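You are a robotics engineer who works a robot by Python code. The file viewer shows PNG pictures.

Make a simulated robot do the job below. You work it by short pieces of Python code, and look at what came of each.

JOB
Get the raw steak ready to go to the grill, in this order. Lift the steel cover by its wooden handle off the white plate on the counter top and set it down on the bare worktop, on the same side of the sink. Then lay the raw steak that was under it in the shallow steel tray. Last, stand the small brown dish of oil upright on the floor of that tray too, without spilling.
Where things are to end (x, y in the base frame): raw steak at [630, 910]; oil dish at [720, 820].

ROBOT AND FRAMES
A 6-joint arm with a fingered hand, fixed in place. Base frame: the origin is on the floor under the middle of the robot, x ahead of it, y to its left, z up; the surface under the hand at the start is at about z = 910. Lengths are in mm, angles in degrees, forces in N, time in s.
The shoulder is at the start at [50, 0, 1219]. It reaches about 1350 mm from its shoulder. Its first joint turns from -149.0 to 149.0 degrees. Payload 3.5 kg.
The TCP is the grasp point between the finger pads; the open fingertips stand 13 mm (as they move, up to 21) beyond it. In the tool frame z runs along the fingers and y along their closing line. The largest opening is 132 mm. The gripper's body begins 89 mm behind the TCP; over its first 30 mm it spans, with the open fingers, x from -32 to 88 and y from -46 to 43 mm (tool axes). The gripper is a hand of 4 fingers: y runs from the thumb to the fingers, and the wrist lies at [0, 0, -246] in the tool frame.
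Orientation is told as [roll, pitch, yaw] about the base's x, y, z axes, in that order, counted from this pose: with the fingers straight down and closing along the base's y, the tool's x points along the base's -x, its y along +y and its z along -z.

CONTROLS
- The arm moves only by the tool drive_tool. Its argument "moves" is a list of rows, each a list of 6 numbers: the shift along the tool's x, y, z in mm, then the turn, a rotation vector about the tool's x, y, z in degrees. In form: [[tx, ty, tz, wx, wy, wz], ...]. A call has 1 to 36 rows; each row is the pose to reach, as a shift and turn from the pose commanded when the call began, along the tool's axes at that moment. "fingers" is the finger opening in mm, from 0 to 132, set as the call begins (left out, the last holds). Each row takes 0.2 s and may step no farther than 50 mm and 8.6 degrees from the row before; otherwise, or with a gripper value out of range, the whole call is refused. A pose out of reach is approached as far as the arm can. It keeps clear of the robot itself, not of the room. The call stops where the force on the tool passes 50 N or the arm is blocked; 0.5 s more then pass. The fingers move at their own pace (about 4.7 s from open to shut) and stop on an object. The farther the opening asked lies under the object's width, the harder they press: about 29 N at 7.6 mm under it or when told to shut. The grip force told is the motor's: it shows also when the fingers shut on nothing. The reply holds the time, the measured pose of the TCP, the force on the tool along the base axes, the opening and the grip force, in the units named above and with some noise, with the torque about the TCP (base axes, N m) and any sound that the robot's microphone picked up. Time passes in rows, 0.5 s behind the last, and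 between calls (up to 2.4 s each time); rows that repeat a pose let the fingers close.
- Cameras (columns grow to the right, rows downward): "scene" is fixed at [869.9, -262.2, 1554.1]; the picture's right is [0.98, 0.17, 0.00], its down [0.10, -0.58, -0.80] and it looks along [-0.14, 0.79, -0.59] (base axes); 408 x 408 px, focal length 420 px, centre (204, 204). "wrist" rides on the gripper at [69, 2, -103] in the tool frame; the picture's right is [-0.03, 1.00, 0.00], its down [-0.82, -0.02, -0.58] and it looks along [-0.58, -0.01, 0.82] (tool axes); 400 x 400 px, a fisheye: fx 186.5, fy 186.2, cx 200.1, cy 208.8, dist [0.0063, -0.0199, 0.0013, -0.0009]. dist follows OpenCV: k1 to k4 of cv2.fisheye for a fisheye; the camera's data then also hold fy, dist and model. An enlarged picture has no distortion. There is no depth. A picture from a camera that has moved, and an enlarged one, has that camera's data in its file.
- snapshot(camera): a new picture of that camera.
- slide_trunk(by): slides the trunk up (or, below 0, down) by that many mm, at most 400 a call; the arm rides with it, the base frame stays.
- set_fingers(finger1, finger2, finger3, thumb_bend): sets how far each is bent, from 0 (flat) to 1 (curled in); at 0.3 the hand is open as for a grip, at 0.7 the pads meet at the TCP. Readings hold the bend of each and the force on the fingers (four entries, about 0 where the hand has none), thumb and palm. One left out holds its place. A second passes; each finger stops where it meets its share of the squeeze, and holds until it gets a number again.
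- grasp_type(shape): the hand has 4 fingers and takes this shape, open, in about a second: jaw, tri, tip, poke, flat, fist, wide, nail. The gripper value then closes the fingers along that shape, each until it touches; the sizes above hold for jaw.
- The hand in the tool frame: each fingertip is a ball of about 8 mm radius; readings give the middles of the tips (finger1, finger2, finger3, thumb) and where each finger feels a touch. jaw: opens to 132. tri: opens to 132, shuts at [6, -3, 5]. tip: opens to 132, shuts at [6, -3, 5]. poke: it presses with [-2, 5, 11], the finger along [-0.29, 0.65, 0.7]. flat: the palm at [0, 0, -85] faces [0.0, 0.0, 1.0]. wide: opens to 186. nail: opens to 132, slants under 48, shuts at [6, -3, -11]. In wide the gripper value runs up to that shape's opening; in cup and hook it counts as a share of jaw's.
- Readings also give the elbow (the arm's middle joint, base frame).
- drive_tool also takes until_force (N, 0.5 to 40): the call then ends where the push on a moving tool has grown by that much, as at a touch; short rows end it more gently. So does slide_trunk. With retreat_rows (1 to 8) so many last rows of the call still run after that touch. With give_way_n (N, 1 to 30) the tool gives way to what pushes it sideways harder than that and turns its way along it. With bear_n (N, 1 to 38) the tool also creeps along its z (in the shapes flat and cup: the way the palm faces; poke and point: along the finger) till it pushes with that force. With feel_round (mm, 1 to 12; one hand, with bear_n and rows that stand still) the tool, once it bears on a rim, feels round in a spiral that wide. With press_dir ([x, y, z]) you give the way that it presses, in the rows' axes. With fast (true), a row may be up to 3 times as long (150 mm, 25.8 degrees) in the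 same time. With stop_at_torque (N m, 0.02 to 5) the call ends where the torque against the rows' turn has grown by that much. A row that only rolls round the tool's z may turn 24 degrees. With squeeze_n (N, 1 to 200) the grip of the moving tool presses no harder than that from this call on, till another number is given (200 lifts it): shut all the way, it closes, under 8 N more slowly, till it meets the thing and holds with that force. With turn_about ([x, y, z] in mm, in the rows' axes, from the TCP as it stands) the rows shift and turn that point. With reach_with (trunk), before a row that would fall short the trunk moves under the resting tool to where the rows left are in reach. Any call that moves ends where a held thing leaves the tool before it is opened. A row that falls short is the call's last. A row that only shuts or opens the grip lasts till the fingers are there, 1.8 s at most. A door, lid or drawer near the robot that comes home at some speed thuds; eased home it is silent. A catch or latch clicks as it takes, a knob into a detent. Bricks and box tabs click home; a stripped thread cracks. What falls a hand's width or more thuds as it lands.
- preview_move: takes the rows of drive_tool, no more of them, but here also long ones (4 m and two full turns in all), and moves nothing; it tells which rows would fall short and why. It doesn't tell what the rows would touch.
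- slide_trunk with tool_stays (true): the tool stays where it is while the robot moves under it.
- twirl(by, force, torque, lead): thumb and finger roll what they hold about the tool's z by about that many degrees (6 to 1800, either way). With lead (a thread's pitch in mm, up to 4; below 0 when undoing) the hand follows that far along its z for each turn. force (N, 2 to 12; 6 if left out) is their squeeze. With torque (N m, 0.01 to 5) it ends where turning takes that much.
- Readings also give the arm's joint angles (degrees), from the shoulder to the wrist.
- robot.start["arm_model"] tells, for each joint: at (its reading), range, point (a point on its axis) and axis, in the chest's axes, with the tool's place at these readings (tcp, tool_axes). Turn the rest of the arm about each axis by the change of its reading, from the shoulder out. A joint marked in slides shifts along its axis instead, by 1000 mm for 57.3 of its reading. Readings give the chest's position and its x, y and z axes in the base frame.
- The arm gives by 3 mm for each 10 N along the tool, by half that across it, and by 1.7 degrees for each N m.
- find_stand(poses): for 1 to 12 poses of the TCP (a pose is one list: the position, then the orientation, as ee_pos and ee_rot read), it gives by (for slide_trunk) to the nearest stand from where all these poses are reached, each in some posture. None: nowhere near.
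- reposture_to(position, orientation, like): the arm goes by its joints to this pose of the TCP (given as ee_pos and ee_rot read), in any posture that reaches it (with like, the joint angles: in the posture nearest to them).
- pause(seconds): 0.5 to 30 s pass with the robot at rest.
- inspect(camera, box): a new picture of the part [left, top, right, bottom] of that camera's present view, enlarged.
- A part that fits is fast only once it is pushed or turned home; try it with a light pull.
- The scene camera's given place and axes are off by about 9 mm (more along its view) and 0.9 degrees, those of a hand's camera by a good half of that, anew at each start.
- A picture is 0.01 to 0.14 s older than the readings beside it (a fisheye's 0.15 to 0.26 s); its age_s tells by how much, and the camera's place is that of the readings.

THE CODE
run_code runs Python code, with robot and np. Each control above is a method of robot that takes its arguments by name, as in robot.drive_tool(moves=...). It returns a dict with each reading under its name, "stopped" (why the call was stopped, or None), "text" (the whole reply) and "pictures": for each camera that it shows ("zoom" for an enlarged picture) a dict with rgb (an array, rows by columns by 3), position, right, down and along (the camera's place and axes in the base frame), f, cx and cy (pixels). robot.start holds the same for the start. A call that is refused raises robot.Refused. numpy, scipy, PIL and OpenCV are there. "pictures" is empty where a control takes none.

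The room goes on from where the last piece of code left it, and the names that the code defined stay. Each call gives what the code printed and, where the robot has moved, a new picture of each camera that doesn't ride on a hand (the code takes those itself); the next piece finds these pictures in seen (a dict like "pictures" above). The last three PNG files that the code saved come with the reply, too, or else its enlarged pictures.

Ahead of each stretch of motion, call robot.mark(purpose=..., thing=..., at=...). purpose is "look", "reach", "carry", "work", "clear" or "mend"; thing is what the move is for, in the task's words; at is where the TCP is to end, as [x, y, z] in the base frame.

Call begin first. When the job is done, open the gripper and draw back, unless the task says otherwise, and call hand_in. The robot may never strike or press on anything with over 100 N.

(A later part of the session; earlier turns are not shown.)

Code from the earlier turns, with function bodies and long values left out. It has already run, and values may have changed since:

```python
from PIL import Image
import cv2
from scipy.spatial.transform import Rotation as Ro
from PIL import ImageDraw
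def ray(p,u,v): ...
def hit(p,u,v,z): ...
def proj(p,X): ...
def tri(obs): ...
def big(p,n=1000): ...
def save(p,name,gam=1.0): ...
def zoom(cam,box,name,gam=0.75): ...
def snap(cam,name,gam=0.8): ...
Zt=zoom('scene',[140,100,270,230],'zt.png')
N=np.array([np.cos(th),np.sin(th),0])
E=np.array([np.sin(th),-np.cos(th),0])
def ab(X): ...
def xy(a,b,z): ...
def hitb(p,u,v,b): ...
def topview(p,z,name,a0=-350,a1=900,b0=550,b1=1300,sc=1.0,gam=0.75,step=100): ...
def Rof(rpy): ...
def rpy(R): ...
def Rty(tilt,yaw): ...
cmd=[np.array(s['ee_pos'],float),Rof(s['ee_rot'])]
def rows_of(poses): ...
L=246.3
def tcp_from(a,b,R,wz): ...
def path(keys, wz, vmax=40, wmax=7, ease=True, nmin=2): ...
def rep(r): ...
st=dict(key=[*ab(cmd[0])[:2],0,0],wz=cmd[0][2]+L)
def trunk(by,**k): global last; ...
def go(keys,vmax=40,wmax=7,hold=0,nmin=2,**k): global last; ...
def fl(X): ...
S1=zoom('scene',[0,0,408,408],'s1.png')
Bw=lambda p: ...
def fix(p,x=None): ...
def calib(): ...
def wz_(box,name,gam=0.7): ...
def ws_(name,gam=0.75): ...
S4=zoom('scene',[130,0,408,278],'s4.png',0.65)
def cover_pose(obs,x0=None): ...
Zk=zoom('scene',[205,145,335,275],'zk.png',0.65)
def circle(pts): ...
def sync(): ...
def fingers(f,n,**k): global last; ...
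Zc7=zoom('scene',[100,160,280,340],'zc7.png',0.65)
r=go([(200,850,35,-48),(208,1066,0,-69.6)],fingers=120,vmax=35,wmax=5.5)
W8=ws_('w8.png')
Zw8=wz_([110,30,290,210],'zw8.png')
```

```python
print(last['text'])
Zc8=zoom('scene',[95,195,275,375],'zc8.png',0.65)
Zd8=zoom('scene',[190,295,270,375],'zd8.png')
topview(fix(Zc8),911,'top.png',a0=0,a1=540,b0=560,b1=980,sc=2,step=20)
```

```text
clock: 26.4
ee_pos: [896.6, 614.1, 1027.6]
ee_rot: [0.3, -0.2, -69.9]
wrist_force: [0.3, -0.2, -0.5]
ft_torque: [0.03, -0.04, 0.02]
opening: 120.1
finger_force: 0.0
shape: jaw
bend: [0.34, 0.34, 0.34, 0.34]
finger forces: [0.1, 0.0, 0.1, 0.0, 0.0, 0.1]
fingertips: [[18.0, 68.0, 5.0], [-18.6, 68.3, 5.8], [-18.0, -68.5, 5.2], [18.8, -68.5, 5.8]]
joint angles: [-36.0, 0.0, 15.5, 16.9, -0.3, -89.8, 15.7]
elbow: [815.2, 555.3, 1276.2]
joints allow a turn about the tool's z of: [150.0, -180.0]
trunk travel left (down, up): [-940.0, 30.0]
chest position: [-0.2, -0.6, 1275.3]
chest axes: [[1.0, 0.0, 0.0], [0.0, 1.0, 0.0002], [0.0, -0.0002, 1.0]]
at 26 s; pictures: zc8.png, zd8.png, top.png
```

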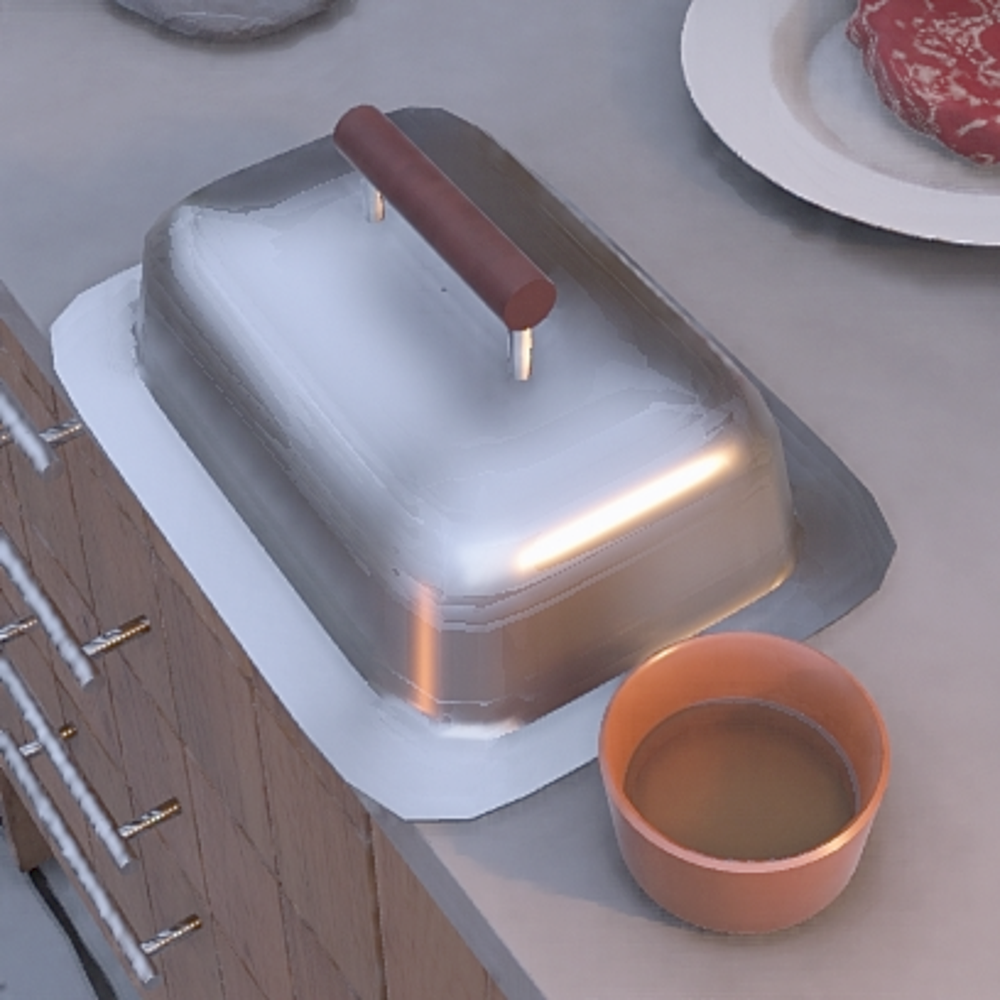

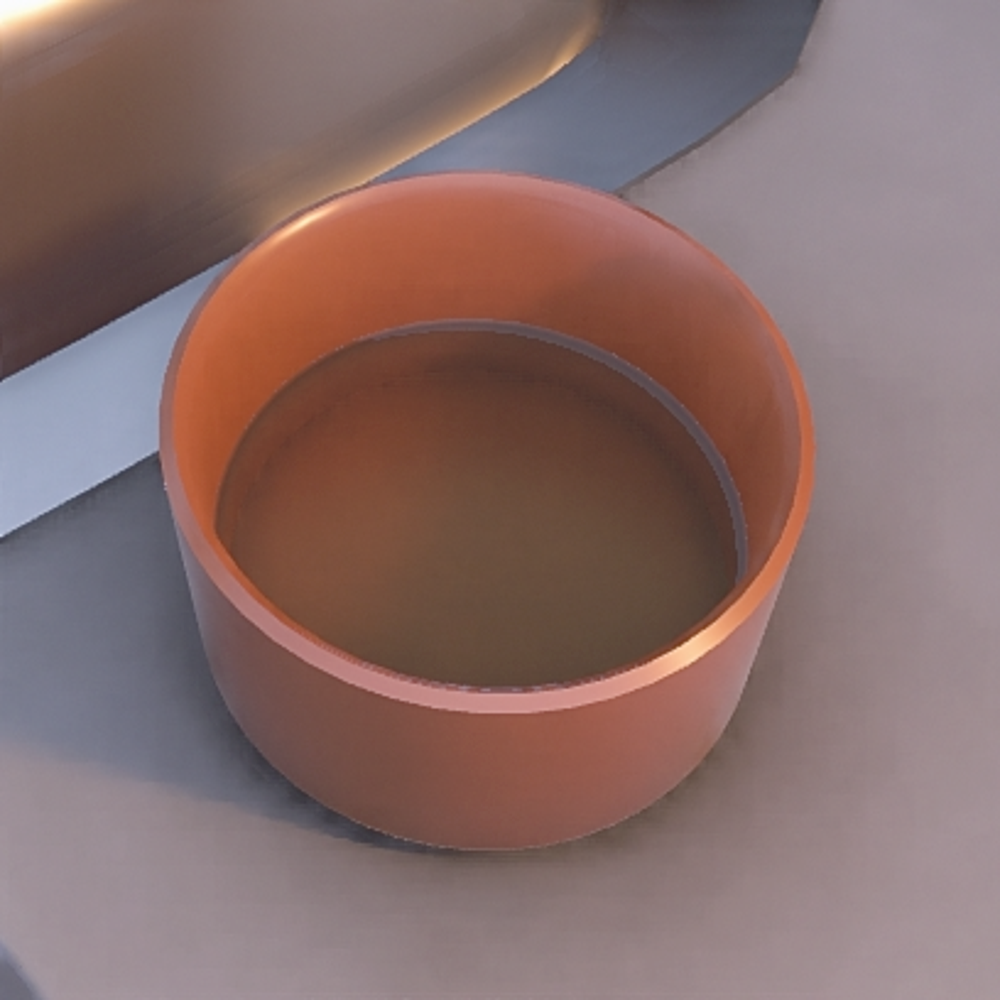

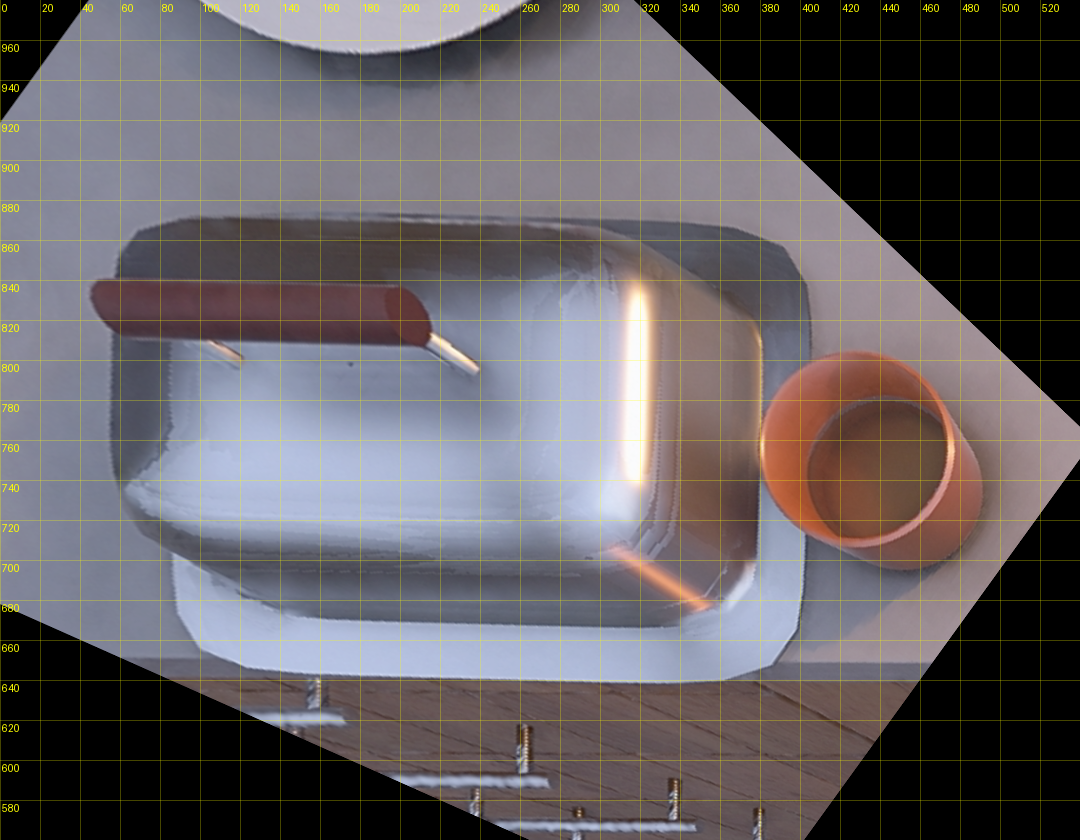

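```python
print('before'); cover_pose([('post2',Zc7,485,459),('post',Zc7,346,321),('g1',Zc7,384,870),('g2',Zc7,446,868),('g3',Zc7,844,622),('g4',Zc7,830,660),('f1',Zc7,34,431),('f2',Zc7,58,401)],np.r_[xy(198,785,1023),0,0,-90])
print('now'); Cc,Qc=cover_pose([('post2',Zc8,521,376),('post',Zc8,375,218),('g1',Zc8,405,819),('g2',Zc8,475,818),('g3',Zc8,897,546),('g4',Zc8,880,590),('f1',Zc8,50,328),('f2',Zc8,77,296)],np.r_[xy(245,755,1023),0,0,-90])
print('end face',ab(hit(fix(Zc8),531,304,1023.5)),ab(hit(fix(Zc7),496,387,1023.5)))
print('edge',ab(hit(fix(Zc8),547,998,911)),ab(hit(fix(Zc8),0,277,911)))
S8=zoom('scene',[0,0,408,408],'s8.png')
d=np.abs(cv2.GaussianBlur(S8['rgb'],(5,5),0).astype(float)-cv2.GaussianBlur(S1['rgb'],(5,5),0)).max(2)
Image.fromarray(np.clip(d*4,0,255).astype(np.uint8)).save('diff.png')
```

```text
before
centre [ 202.4  786.  1027. ] rot(a,b,z) [ -1.5   0.8 -89.5] up [ 1.5  0.4 57.3] [2.4 1.6 0.9 1.5 0.9 1.2 0.1 0.8]
f1 [ 60.  680.8 919.2]
f3 [ 60.1 890.2 917.5]
g1 [338.9 680.  911.9]
g2 [350.  697.  911.5]
g3 [339.  889.4 910.3]
now
centre [ 251.1  756.  1025.2] rot(a,b,z) [ -1.4   0.9 -90.4] up [ 1.5  0.3 57.3] [1.7 1.3 0.9 2.4 1.  1.8 0.2 0.6]
f1 [107.  653.3 917. ]
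f3 [110.4 862.7 916. ]
g1 [385.9 648.1 909.9]
g2 [397.2 665.  909.5]
g3 [389.3 857.5 908.8]
end face [ 307.8  753.7 1023.5] [ 256.8  785.5 1023.5]
edge [465.2 649.2 911. ] [ 59.  651.8 911. ]
at 26 s; pictures: s8.png, diff.png
```

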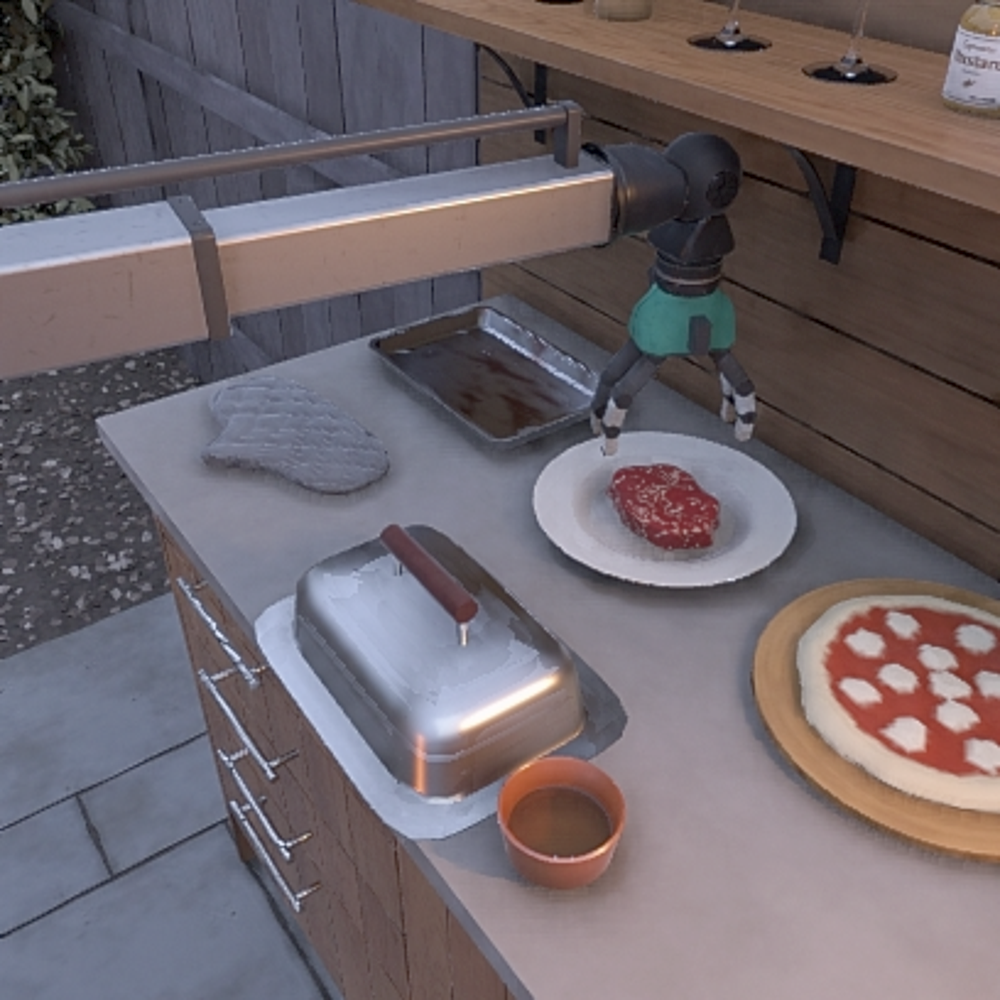

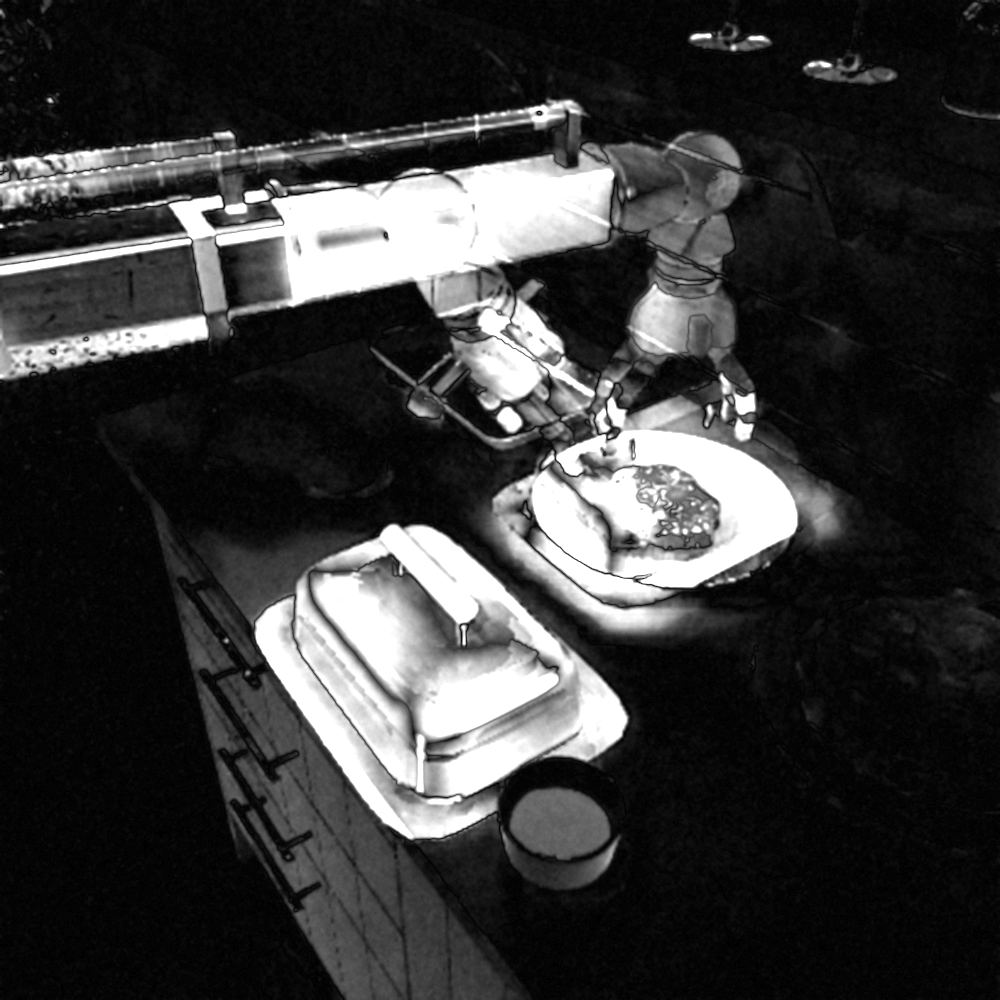

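```python
def clear_handle(keys,A,B,o0,o1,**k):
    ps=path([st['key']]+keys,st['wz'],**k); out=[]
    for i,(P,R) in enumerate(ps):
        o=o0+np.clip(o1-o0,-28*.2*(i+1),28*.2*(i+1)); m=1e9
        for sx in(-18,18):
            for sy in(-1,1):
                X=P+R@[sx,sy*(o/2+8),5]; t=np.clip((X-A)@(B-A)/((B-A)@(B-A)),0,1); m=min(m,np.linalg.norm(X-A-t*(B-A))-19)
        out.append(round(m))
    return out
sync()
keys=[(150,890,0,-52),(138,790,0,-45.2),(165,756,0,-45.2),(234,754.5,0,-45.2)]
c=clear_handle(keys,xy(191,755,1023.5),xy(308,753.7,1023.5),120,56,vmax=35,wmax=6); print(c)
assert min(c)>12
robot.mark(purpose='mend',thing='steel cover',at=fl(xy(234,754.5,1028)))
r=go(keys,fingers=56,vmax=35,wmax=6)
W9=ws_('w9.png'); Zc9=zoom('scene',[95,170,275,350],'zc9.png',0.65)
```

```text
sync 1 [ 207.2 1066.8 1027.6] [  0.3  -0.2 -69.9] 1273.895123257224 1275.3
[222, 213, 196, 171, 143, 115, 88, 61, 36, 19, 16, 17, 17, 17, 17, 17]
NOT MOVED would fall short: row 14, 16 (row 14: the arm can't take that pose from this posture; short by 12.0 mm and 0.0 degrees; no clear posture reaches the last pose from here; with reach_with the robot looks for a place from which the rows are in reach)
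fingertips at the last pose, as now bent (base frame): [[733.0, 433.0, 1025.0], [759.0, 408.0, 1024.0], [663.0, 311.0, 1025.0], [637.0, 337.0, 1025.0]]
Traceback (most recent call last):
  File "code23", line 16, in <module>
    r=go(keys,fingers=56,vmax=35,wmax=6)
  File "code6", line 16, in go
    if not t.startswith('every row'): print('NOT MOVED',t); raise RuntimeError('short')
                                                            ^^^^^^^^^^^^^^^^^^^^^^^^^^^
RuntimeError: short
at 26 s; pictures: scene
```

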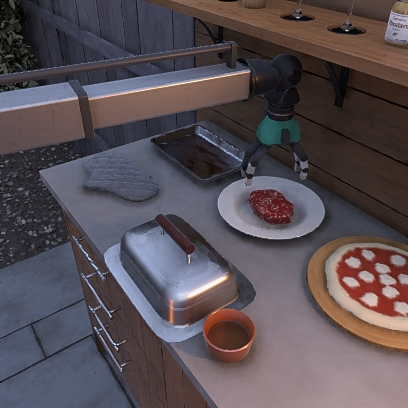

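```python
import re,ast
def tips_at(row):
    t=robot.preview_move(moves=[row])['text']
    return np.array(ast.literal_eval(re.search(r'\(base frame\): (\[\[.*\]\])',t).group(1))).mean(0)
def sync():
    D=3000.
    xp,xm,yp,ym=[tips_at(r+[0,0,0,0]) for r in([D,0],[-D,0],[0,D],[0,-D])]
    X=(xp-xm)/2/D;Y=(yp-ym)/2/D;R=Ro.from_matrix(np.c_[X,Y,np.cross(X,Y)]).as_matrix()
    P=(xp+xm+yp+ym)/4-R@np.mean(last['fingertips'],0); e=rpy(R)
    cmd[0]=P;cmd[1]=R;st['key']=[*ab(P)[:2],-e[1],e[2]];st['wz']=P[2]-L*R[2,2]
    print('sync',ab(P),np.round(e,2).tolist(),round(st['wz'],1))
sync()
c=clear_handle(keys,xy(191,755,1023.5),xy(308,753.7,1023.5),120,56,vmax=35,wmax=6); print(c)
assert min(c)>12
robot.mark(purpose='mend',thing='steel cover',at=fl(xy(234,754.5,1028)))
r=go(keys,fingers=56,vmax=35,wmax=6)
W9=ws_('w9.png'); Zc9=zoom('scene',[95,170,275,350],'zc9.png',0.65)
```

```text
Traceback (most recent call last):
  File "code24", line 13, in <module>
    sync()
    ~~~~^^
  File "code24", line 8, in sync
    xp,xm,yp,ym=[tips_at(r+[0,0,0,0]) for r in([D,0],[-D,0],[0,D],[0,-D])]
                 ~~~~~~~^^^^^^^^^^^^^
  File "code24", line 4, in tips_at
    t=robot.preview_move(moves=[row])['text']
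      ~~~~~~~~~~~~~~~~~~^^^^^^^^^^^^^
Refused: 3000.0 is not a number from -1500 to 1500
at 26 s; pictures: none, as the robot has not moved
```

```python
def sync():
    D=1500.
    xp,xm,yp,ym=[tips_at(r+[0,0,0,0]) for r in([D,0],[-D,0],[0,D],[0,-D])]
    X=(xp-xm)/2/D;Y=(yp-ym)/2/D;R=Ro.from_matrix(np.c_[X,Y,np.cross(X,Y)]).as_matrix()
    P=(xp+xm+yp+ym)/4-R@np.mean(last['fingertips'],0); e=rpy(R)
    cmd[0]=P;cmd[1]=R;st['key']=[*ab(P)[:2],-e[1],e[2]];st['wz']=P[2]-L*R[2,2]
    print('sync',ab(P),np.round(e,2).tolist(),round(st['wz'],1))
sync()
assert np.linalg.norm(cmd[0]-last['ee_pos'])<4
c=clear_handle(keys,xy(191,755,1023.5),xy(308,753.7,1023.5),120,56,vmax=35,wmax=6); print(c)
assert min(c)>12
robot.mark(purpose='mend',thing='steel cover',at=fl(xy(234,754.5,1028)))
r=go(keys,fingers=56,vmax=35,wmax=6)
W9=ws_('w9.png'); Zc9=zoom('scene',[95,170,275,350],'zc9.png',0.65)
```

```text
sync [ 207.4 1067.6 1029.5] [0.11, -0.17, -69.64] 1275.8
[223, 214, 197, 172, 144, 116, 88, 61, 36, 19, 16, 17, 17, 17, 17, 17]
t 29.9 stop None ab [ 232.8  754.1 1028.4] rot [0.1, 0.2, -45.5] F [0.6, -1.1, 0.6] T [0.01, -0.02, 0.0] open 55.6 ff 0.0 [0.1, 0.1, 0.0, 0.1, 0.0, 0.1] chest 1275.6 j [-29.9, 0.0, 7.0, 8.3, 0.2, -90.0, -14.6]
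at 30 s; pictures: scene, w9.png, zc9.png
```

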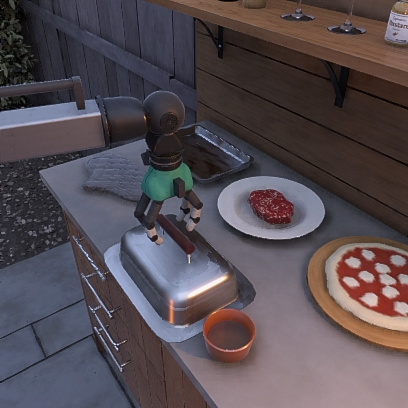

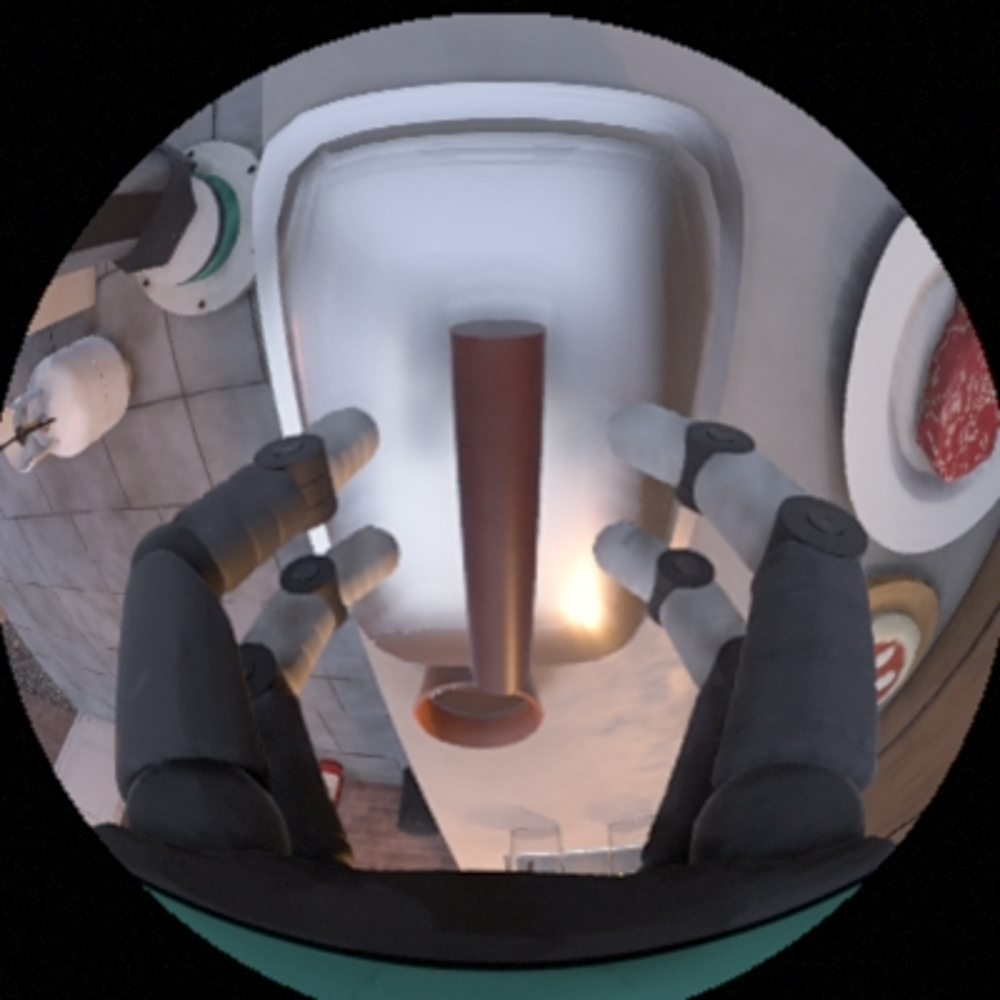

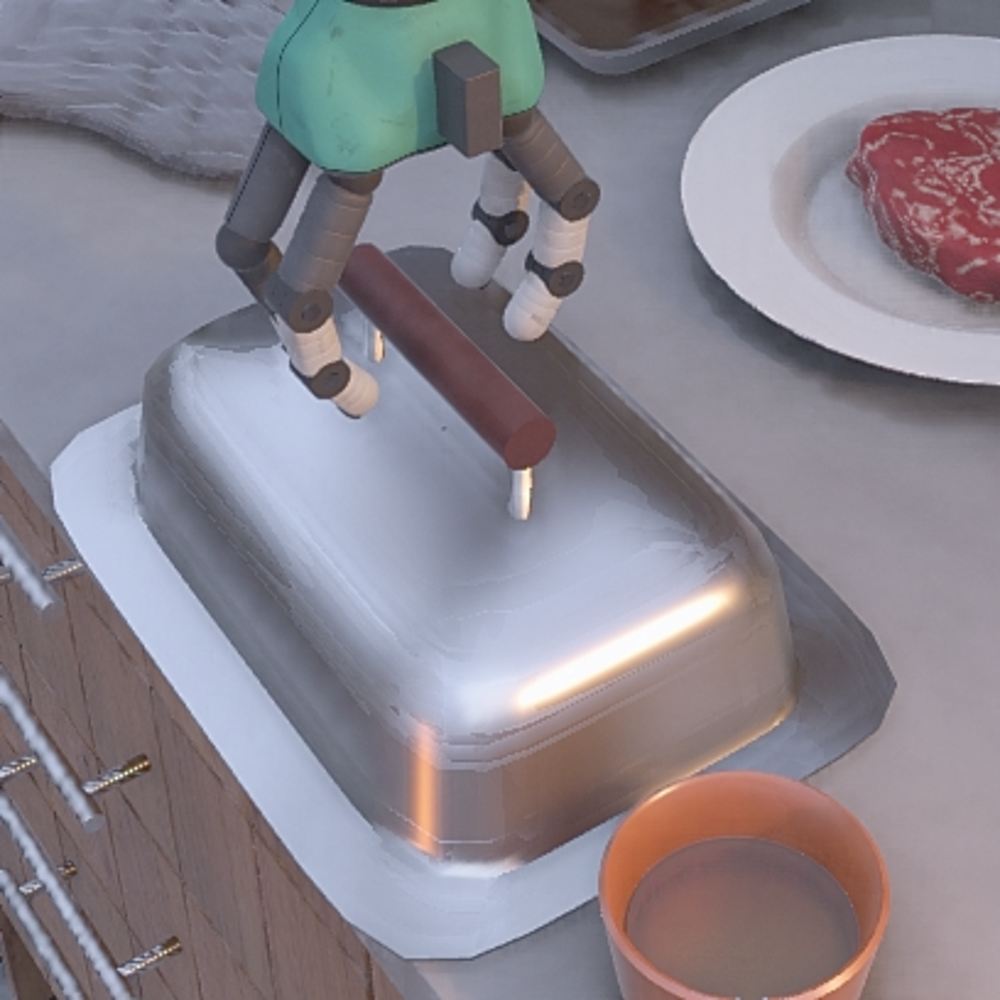

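```python
robot.mark(purpose='mend',thing='steel cover',at=fl(xy(184,791,1028)))
r=fingers(0,4,squeeze_n=16); print(r['fingertips'],r.get('touch'))
if r['finger_force']>8:
    r=go([(184,791,0,-45.0)],vmax=14)
Zc10=zoom('scene',[95,170,275,350],'zc10.png',0.65)
topview(fix(Zc10),911,'top.png',a0=-40,a1=500,b0=560,b1=980,sc=2,step=20)
```

```text
t 32.9 stop None ab [ 232.6  753.8 1028.4] rot [0.0, 0.2, -45.0] F [-1.4, -0.7, 0.8] T [0.01, 0.03, 0.04] open 16.9 ff 15.6 [13.0, 14.2, 13.1, 0.0, 15.4, 0.1] chest 1275.6 j [-29.9, 0.0, 7.0, 8.2, 0.2, -90.1, -15.0]
[[18.3, 17.3, 4.8], [-18.0, 17.5, 5.2], [-18.0, -15.2, 4.8], [18.5, -15.1, 4.9]] [[18.7, 12.9, 5.3], [-18.0, 12.6, 4.7], [-19.4, -10.5, 4.4], [18.9, -10.0, 5.3]]
t 34.6 stop None ab [ 185.6  790.4 1028.1] rot [0.0, 0.3, -45.2] F [0.3, -0.2, -0.2] T [0.0, 0.0, 0.0] open 17.0 ff 15.8 [14.0, 14.6, 13.1, 0.0, 15.7, 0.0] chest 1275.6 j [-34.3, 0.0, 7.7, 8.9, 0.2, -90.0, -10.7]
at 35 s; pictures: scene, zc10.png, top.png
```

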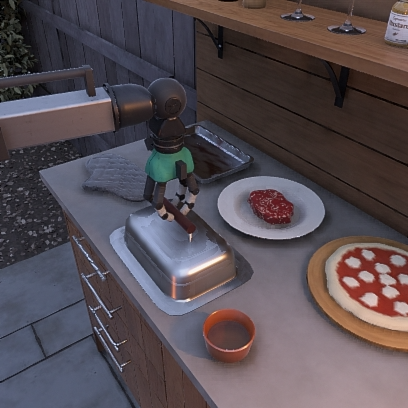

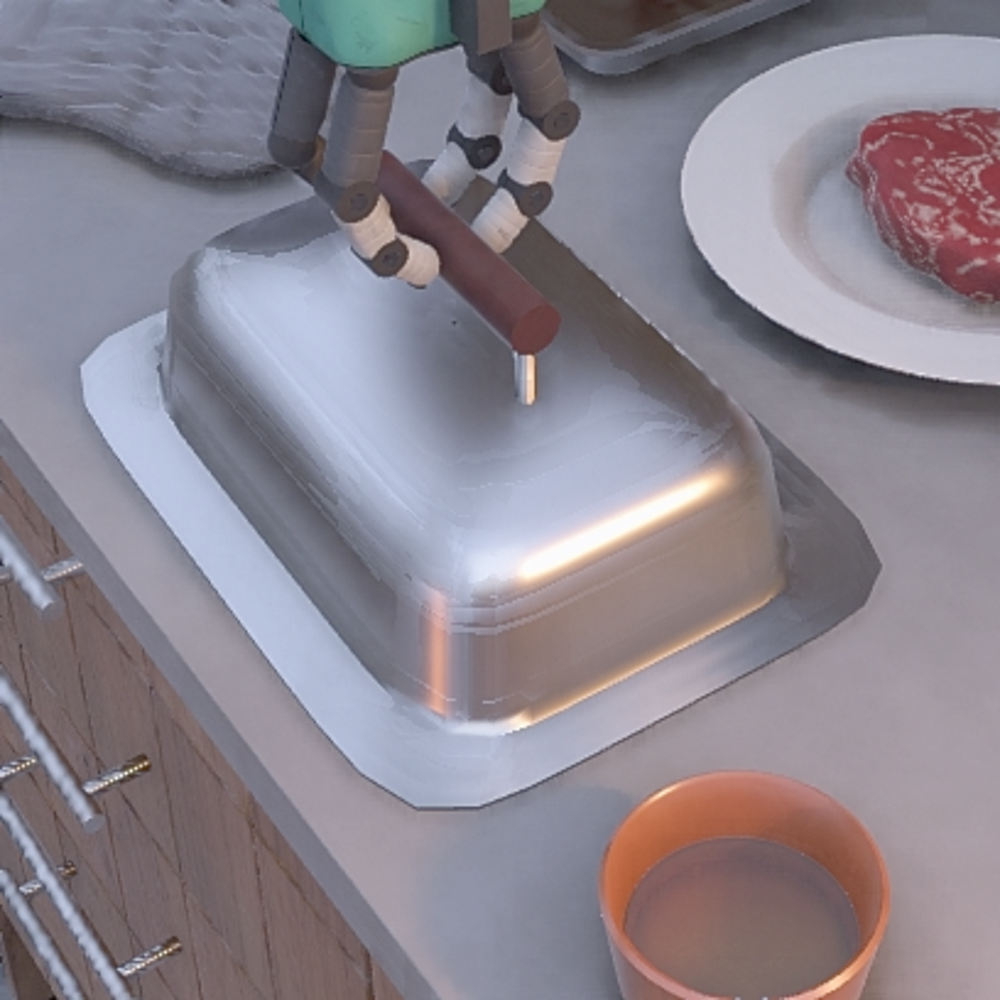

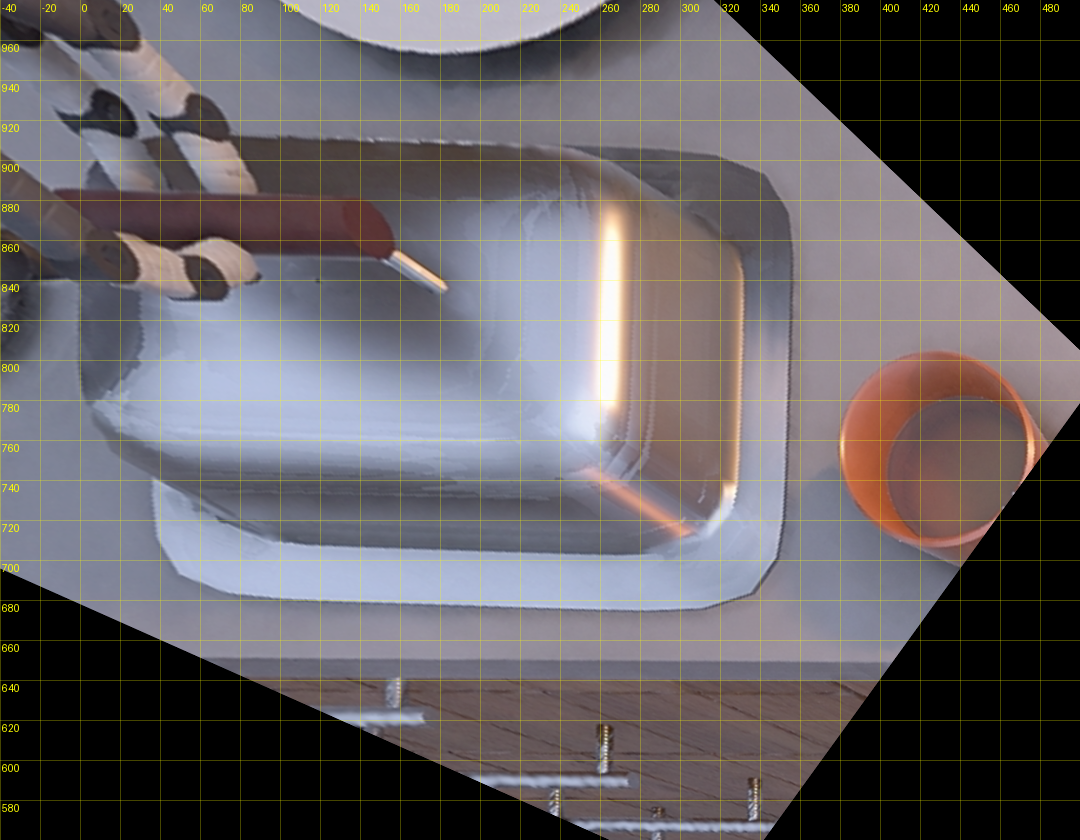

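```python
def steak_mask(p,z):
    a0,a1,b0,b1,sc=100,320,970,1170,4
    A,B=np.meshgrid(np.arange(a0,a1,1/sc),np.arange(b1,b0,-1/sc))
    X=A[...,None]*E+B[...,None]*N+np.array([0,0,z])
    uv=proj(p,X.reshape(-1,3)).reshape(A.shape+(2,)).astype(np.float32)-0.5
    im=cv2.remap(p['rgb'],uv[...,0],uv[...,1],cv2.INTER_LINEAR); f=im.astype(float)
    m=((f[...,0]>1.4*f[...,1])&(f[...,0]>40)).astype(np.uint8)
    m=cv2.morphologyEx(m,cv2.MORPH_CLOSE,np.ones((21,21),np.uint8))
    c=max(cv2.findContours(m,cv2.RETR_EXTERNAL,cv2.CHAIN_APPROX_NONE)[0],key=cv2.contourArea)
    m[:]=0;cv2.drawContours(m,[c],-1,1,-1)
    return np.c_[A[m>0],B[m>0]],im
pts,im=steak_mask(fix(W8),938); cen=pts.mean(0); print(cen)
for ang in(-15,-20,-25,-30):
    u=np.array([np.cos(np.radians(ang)),np.sin(np.radians(ang))]);v=np.array([-u[1],u[0]]);U=(pts-cen)@u;V=(pts-cen)@v
    print(ang,'ext',np.array([U.min(),U.max(),V.min(),V.max()]),[np.array([V[abs(U-x)<2].min(),V[abs(U-x)<2].max()]) for x in(-18,18)])
print(ab(tri([(fix(Zk),438,395),(fix(Zw8),445,770)])[0]),ab(tri([(fix(Zk),597,463),(fix(Zw8),573,903)])[0]))
I=Image.fromarray(im);d=ImageDraw.Draw(I);u=np.array([np.cos(np.radians(-23)),np.sin(np.radians(-23))]);v=np.array([-u[1],u[0]])
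for x in(-18,18):
    for y in(-64,64):
        q=cen+x*u+y*v;px,py=(q[0]-100)*4,(1170-q[1])*4;d.ellipse([px-32,py-32,px+32,py+32],outline='yellow')
I.save('g.png')
```

```text
[ 210.1 1069.8]
-15 ext [-66.5  70.  -50.4  48.2] [array([-45.3,  47.7]), array([-49.9,  46.9])]
-20 ext [-66.1  69.4 -49.6  50.6] [array([-44.5,  46. ]), array([-49. ,  49.5])]
-25 ext [-65.6  68.9 -49.1  52.7] [array([-45.6,  44.3]), array([-48.3,  52.4])]
-30 ext [-65.6  68.  -50.2  54.5] [array([-48.6,  43.7]), array([-47.3,  54.5])]
[ 180.7 1062.6  949.5] [ 238.3 1079.7  949.1]
at 35 s; pictures: g.png
```

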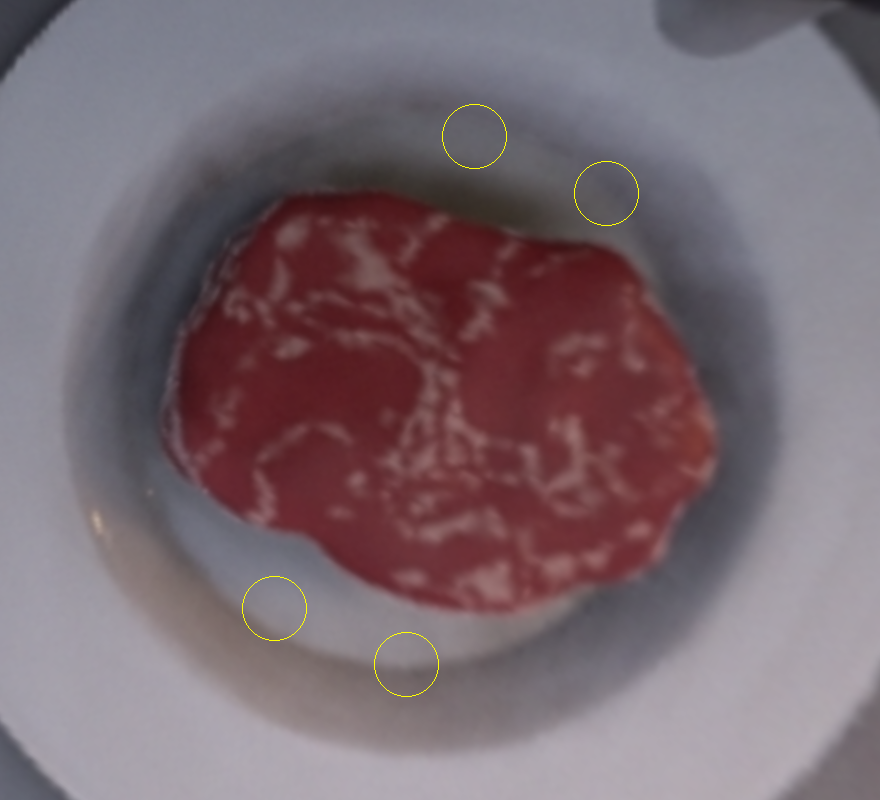

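```python
def go(keys,vmax=40,wmax=7,hold=0,nmin=2,pre=0,**k):
    global last
    ps=path([st['key']]+list(keys),st['wz'],vmax,wmax,nmin=nmin); ps=[tuple(cmd)]*pre+ps+[ps[-1]]*hold
    rows=rows_of(ps)
    t=robot.preview_move(moves=rows)['text']
    if not t.startswith('every row'): print('NOT MOVED',t); raise RuntimeError('short')
    r=robot.drive_tool(moves=rows,**k); last=r
    cmd[0],cmd[1]=ps[-1]; st['key']=list(keys[-1]); rep(r)
    if 'sound' in r['text'] or 'hear' in r['text']: print(r['text'])
    if r['stopped']: print(r['text']); raise RuntimeError('stopped')
    return r
sync()
keys=[(115,792,0,-45),(86,828,0,-45),(105,930,0,-51),(208.5,1070,0,-64.6)]
c=clear_handle(keys,xy(142,792,1023.5),xy(260,790,1023.5),34,118,vmax=35,wmax=6); print(c)
assert min(c[3:])>12
robot.mark(purpose='reach',thing='raw steak',at=fl(xy(208,1070,933)))
r=go(keys,fingers=118,vmax=35,wmax=6,pre=3)
W11=ws_('w11.png')
pts,im=steak_mask(fix(W11),938); print(pts.mean(0))
```

```text
sync [ 184.1  790.6 1029.1] [0.0, 0.0, -45.0] 1275.4
[8, 10, 14, 17, 19, 20, 32, 55, 79, 102, 126, 150, 169, 182, 188, 191]
NOT MOVED would fall short: row 14, 15, 16, 17, 18, 19 (row 14: the arm can't take that pose from this posture; short by 23.0 mm and 2.0 degrees; another posture of the arm reaches the last pose; with reach_with the robot looks for a place from which the rows are in reach)
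fingertips at the last pose, as now bent (base frame): [[907.0, 639.0, 1024.0], [922.0, 606.0, 1024.0], [894.0, 593.0, 1024.0], [879.0, 627.0, 1024.0]]
Traceback (most recent call last):
  File "code28", line 18, in <module>
    r=go(keys,fingers=118,vmax=35,wmax=6,pre=3)
  File "code28", line 7, in go
    if not t.startswith('every row'): print('NOT MOVED',t); raise RuntimeError('short')
                                                            ^^^^^^^^^^^^^^^^^^^^^^^^^^^
RuntimeError: short
at 35 s; pictures: scene
```

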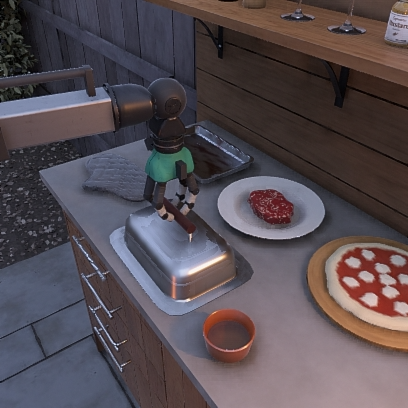

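```python
for dz in(-2,-1.5,-1,-.5,0,.5,1,1.5,2):
    ps=[tuple(cmd)]*3+path([st['key']]+keys,st['wz']+dz,35,6)
    print(dz,robot.preview_move(moves=rows_of(ps))['text'][:150].split('\n')[0])
```

```text
-2 every row is in reach
-1.5 every row is in reach
-1 would fall short: row 16 (row 16: the arm can't take that pose from this posture; short by 10.0 mm and 1.0 degrees; another posture of the arm reaches
-0.5 would fall short: row 16, 17, 18 (row 16: the arm can't take that pose from this posture; short by 20.0 mm and 2.0 degrees; another posture of the arm
0 would fall short: row 14, 15, 16, 17, 18, 19 (row 14: the arm can't take that pose from this posture; short by 23.0 mm and 2.0 degrees; another postur
0.5 would fall short: row 13, 14, 15, 16, 17, 18, 19 (row 13: the arm can't take that pose from this posture; short by 11.0 mm and 1.0 degrees; no clear p
1 would fall short: row 13, 14, 15, 16, 17, 18, 19 (row 13: the arm can't take that pose from this posture; short by 31.0 mm and 2.0 degrees; no clear p
1.5 would fall short: row 4, 8, 10, 11, 12, 13, 14, 15, 16, 17, 18, 19 (row 4: the arm can't take that pose from this posture; short by 6.0 mm and 0.0 deg
2 would fall short: row 4, 5, 6, 7, 8, 9, 10, 11, 12, 13, 14, 15, 16, 17, 18, 19 (row 4: the arm can't take that pose from this posture; short by 6.0 mm
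at 35 s; pictures: scene
```

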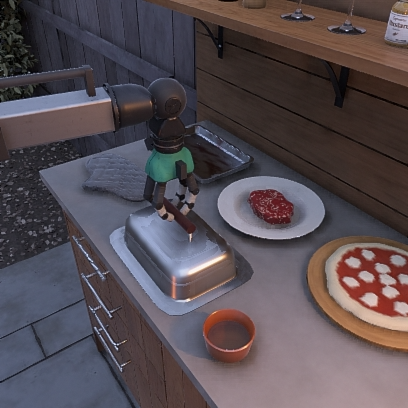

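```python
def go(keys,vmax=40,wmax=7,hold=0,nmin=2,pre=0,**k):
    global last
    def mk(dz):
        ps=path([st['key']]+list(keys),st['wz'],vmax,wmax,nmin=nmin); n=len(ps)
        ps=[(P+[0,0,dz*(0.5+0.5*(i+1)/n)],R) for i,(P,R) in enumerate(ps)]
        return [tuple(cmd)]*pre+ps+[ps[-1]]*hold
    ok=[dz for dz in np.arange(-4,4.1,1) if robot.preview_move(moves=rows_of(mk(dz)))['text'].startswith('every row')]
    if not ok: print('NOT MOVED',robot.preview_move(moves=rows_of(mk(0)))['text']); raise RuntimeError('short')
    ps=mk(ok[len(ok)//2]); print('dz ok',[float(x) for x in ok],'rows',len(ps))
    r=robot.drive_tool(moves=rows_of(ps),**k); last=r
    cmd[0],cmd[1]=ps[-1]; st['key']=list(keys[-1]); st['wz']=cmd[0][2]-L*cmd[1][2,2]; rep(r)
    if 'sound' in r['text'] or 'hear' in r['text']: print(r['text'])
    if r['stopped']: print(r['text']); raise RuntimeError('stopped')
    return r
robot.mark(purpose='reach',thing='raw steak',at=fl(xy(208,1070,933)))
r=go(keys,fingers=118,vmax=35,wmax=6,pre=3)
W11=ws_('w11.png')
pts,im=steak_mask(fix(W11),938); print(pts.mean(0))
```

```text
dz ok [-4.0, -3.0, -2.0] rows 19
t 39.9 stop None ab [ 132.8  985.3 1029. ] rot [-0.1, 0.1, -55.6] F [-0.5, -1.1, 0.8] T [-0.03, 0.0, -0.02] open 116.9 ff 0.0 [0.1, 0.0, 0.1, 0.0, 0.0, 0.0] chest 1275.6 j [-39.6, 0.0, 13.0, 14.2, 0.0, -90.0, 5.1]
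[ 206.7 1059.6]
at 40 s; pictures: scene, w11.png
```

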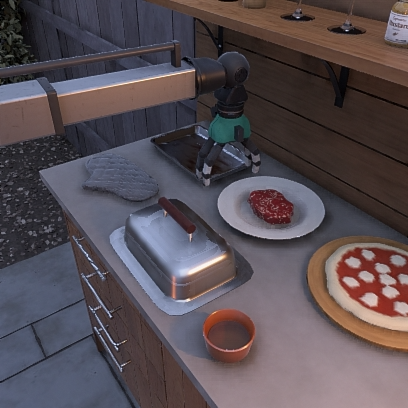

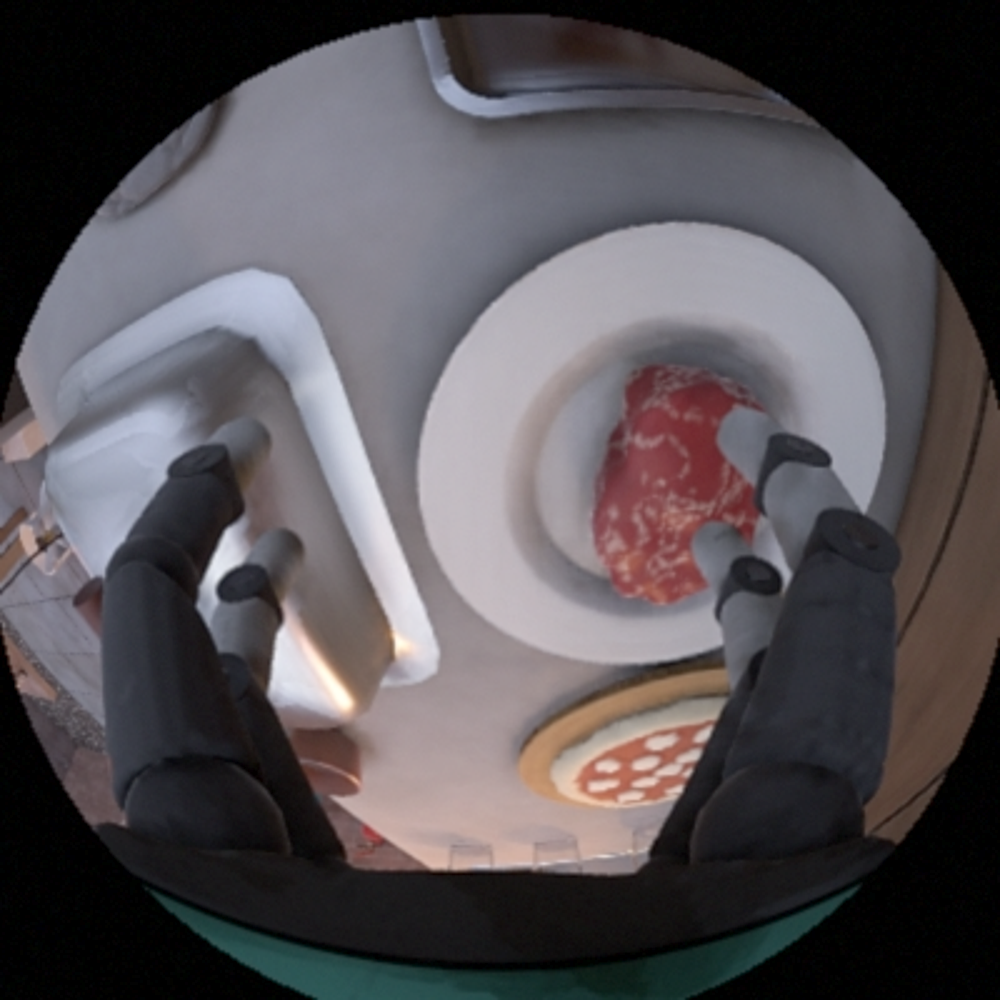

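```python
print(last['text'])
sync()
for dz in(-5,-4,-3,-2,-1,0,1,2,3,4,5):
    ps=path([st['key'],(208.5,1070,0,-64.6)],st['wz']+dz,35,6)
    print(dz,robot.preview_move(moves=rows_of(ps))['text'][:110].split('\n')[0], '|', robot.preview_move(moves=rows_of([(cmd[0]+[0,0,dz],cmd[1])]))['text'][:20])
```

```text
clock: 39.9
ee_pos: [786.4, 608.3, 1029.0]
ee_rot: [-0.1, 0.1, -55.6]
wrist_force: [-0.5, -1.1, 0.8]
ft_torque: [-0.03, 0.0, -0.02]
opening: 116.9
finger_force: 0.0
shape: jaw
bend: [0.34, 0.34, 0.34, 0.35]
finger forces: [0.1, 0.0, 0.1, 0.0, 0.0, 0.0]
fingertips: [[18.3, 66.8, 4.6], [-17.4, 66.6, 4.4], [-17.8, -67.0, 5.2], [19.2, -67.2, 4.9]]
joint angles: [-39.6, 0.0, 13.0, 14.2, 0.0, -90.0, 5.1]
elbow: [709.7, 545.6, 1275.9]
out of reach, approached as far as the arm can: row 14 (row 14: the arm can't take that pose from this posture; short by 11.0 mm and 1.0 degrees)
joints allow a turn about the tool's z of: [160.0, -170.0]
trunk travel left (down, up): [-940.0, 30.0]
chest position: [-0.2, -0.4, 1275.6]
chest axes: [[1.0, 0.0, -0.0001], [0.0, 1.0, 0.0], [0.0001, 0.0, 1.0]]
sync [ 132.1  986.  1028.8] [0.0, 0.0, -55.57] 1275.1
-5 would fall short: row 1, 2, 3, 4, 5 (row 1: the arm can't take that pose from this posture; short by 12.0 mm a | would fall short: ro
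-4 would fall short: row 1, 2, 3, 4, 5 (row 1: the arm can't take that pose from this posture; short by 7.0 mm an | would fall short: ro
-3 would fall short: row 1, 3, 4, 5 (row 1: the arm can't take that pose from this posture; short by 7.0 mm and 0 | would fall short: ro
-2 every row is in reach | every row is in reac
-1 every row is in reach | every row is in reac
0 every row is in reach | every row is in reac
1 every row is in reach | every row is in reac
2 every row is in reach | every row is in reac
3 would fall short: row 1, 2, 3, 4, 5 (row 1: the arm can't take that pose from this posture; short by 6.0 mm an | every row is in reac
4 would fall short: row 1, 2, 3, 4, 5 (row 1: the arm can't take that pose from this posture; short by 7.0 mm an | would fall short: ro
5 would fall short: row 1, 2, 3, 4, 5 (row 1: the arm can't take that pose from this posture; short by 8.0 mm an | would fall short: ro
at 40 s; pictures: scene
```

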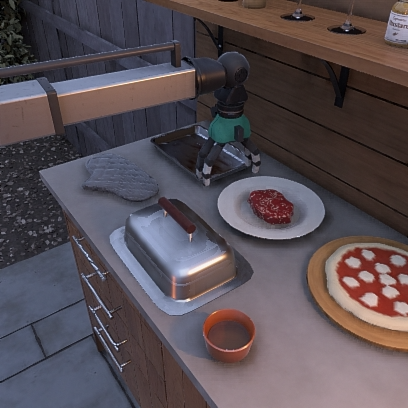

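```python
def go(keys,vmax=40,wmax=7,hold=0,nmin=2,pre=0,check=True,**k):
    global last
    ps=path([st['key']]+list(keys),st['wz'],vmax,wmax,nmin=nmin); ps=[tuple(cmd)]*pre+ps+[ps[-1]]*hold
    rows=rows_of(ps)
    t=robot.preview_move(moves=rows)['text']
    if check and not t.startswith('every row'): print('NOT MOVED',t); raise RuntimeError('short')
    r=robot.drive_tool(moves=rows,**k); last=r
    cmd[0],cmd[1]=ps[-1]; st['key']=list(keys[-1]); rep(r)
    if 'sound' in r['text'] or 'hear' in r['text']: print(r['text'])
    if r['stopped'] or 'out of reach' in r['text']: print(r['text']); raise RuntimeError('stopped')
    return r
robot.mark(purpose='reach',thing='raw steak',at=fl(xy(208,1070,933)))
r=go([(209,1070,0,-64.6)],vmax=35,wmax=6)
W12=ws_('w12.png')
pts,im=steak_mask(fix(W12),938); print(pts.mean(0))
if np.linalg.norm(pts.mean(0)-ab(r['ee_pos'])[:2])<5:
    r=trunk(-86)
    r=trunk(933-r['ee_pos'][2],until_force=4)
W13=ws_('w13.png'); Zk13=zoom('scene',[215,135,325,245],'zk13.png',0.65)
```

```text
t 41.4 stop None ab [ 208.1 1069.2 1028.4] rot [-0.2, 0.0, -64.6] F [0.4, -0.2, -0.2] T [0.01, 0.02, 0.01] open 116.9 ff 0.0 [0.0, 0.0, 0.0, 0.0, 0.0, 0.0] chest 1275.6 j [-35.9, 0.0, 15.7, 16.8, 0.1, -90.2, 10.5]
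[ 208.8 1069. ]
t 42.9 stop None ab [ 207.  1067.7  943.4] rot [0.1, -0.1, -64.7] F [0.1, 0.3, -0.5] T [0.01, 0.03, 0.02] open 116.9 ff 0.0 [0.0, 0.0, 0.0, 0.0, 0.0, 0.1] chest 1189.7 j [-36.0, 0.0, 15.7, 16.8, 0.0, -89.9, 10.6]
t 44.2 stop None ab [ 206.9 1068.6  931.7] rot [0.1, -0.1, -64.7] F [-0.4, 0.0, -0.2] T [0.01, -0.02, 0.0] open 116.9 ff 0.1 [0.1, 0.1, 0.0, 0.0, 0.0, 0.0] chest 1179.7 j [-36.0, 0.0, 15.7, 16.8, 0.0, -89.9, 10.6]
at 44 s; pictures: scene, w12.png, w13.png, zk13.png
```

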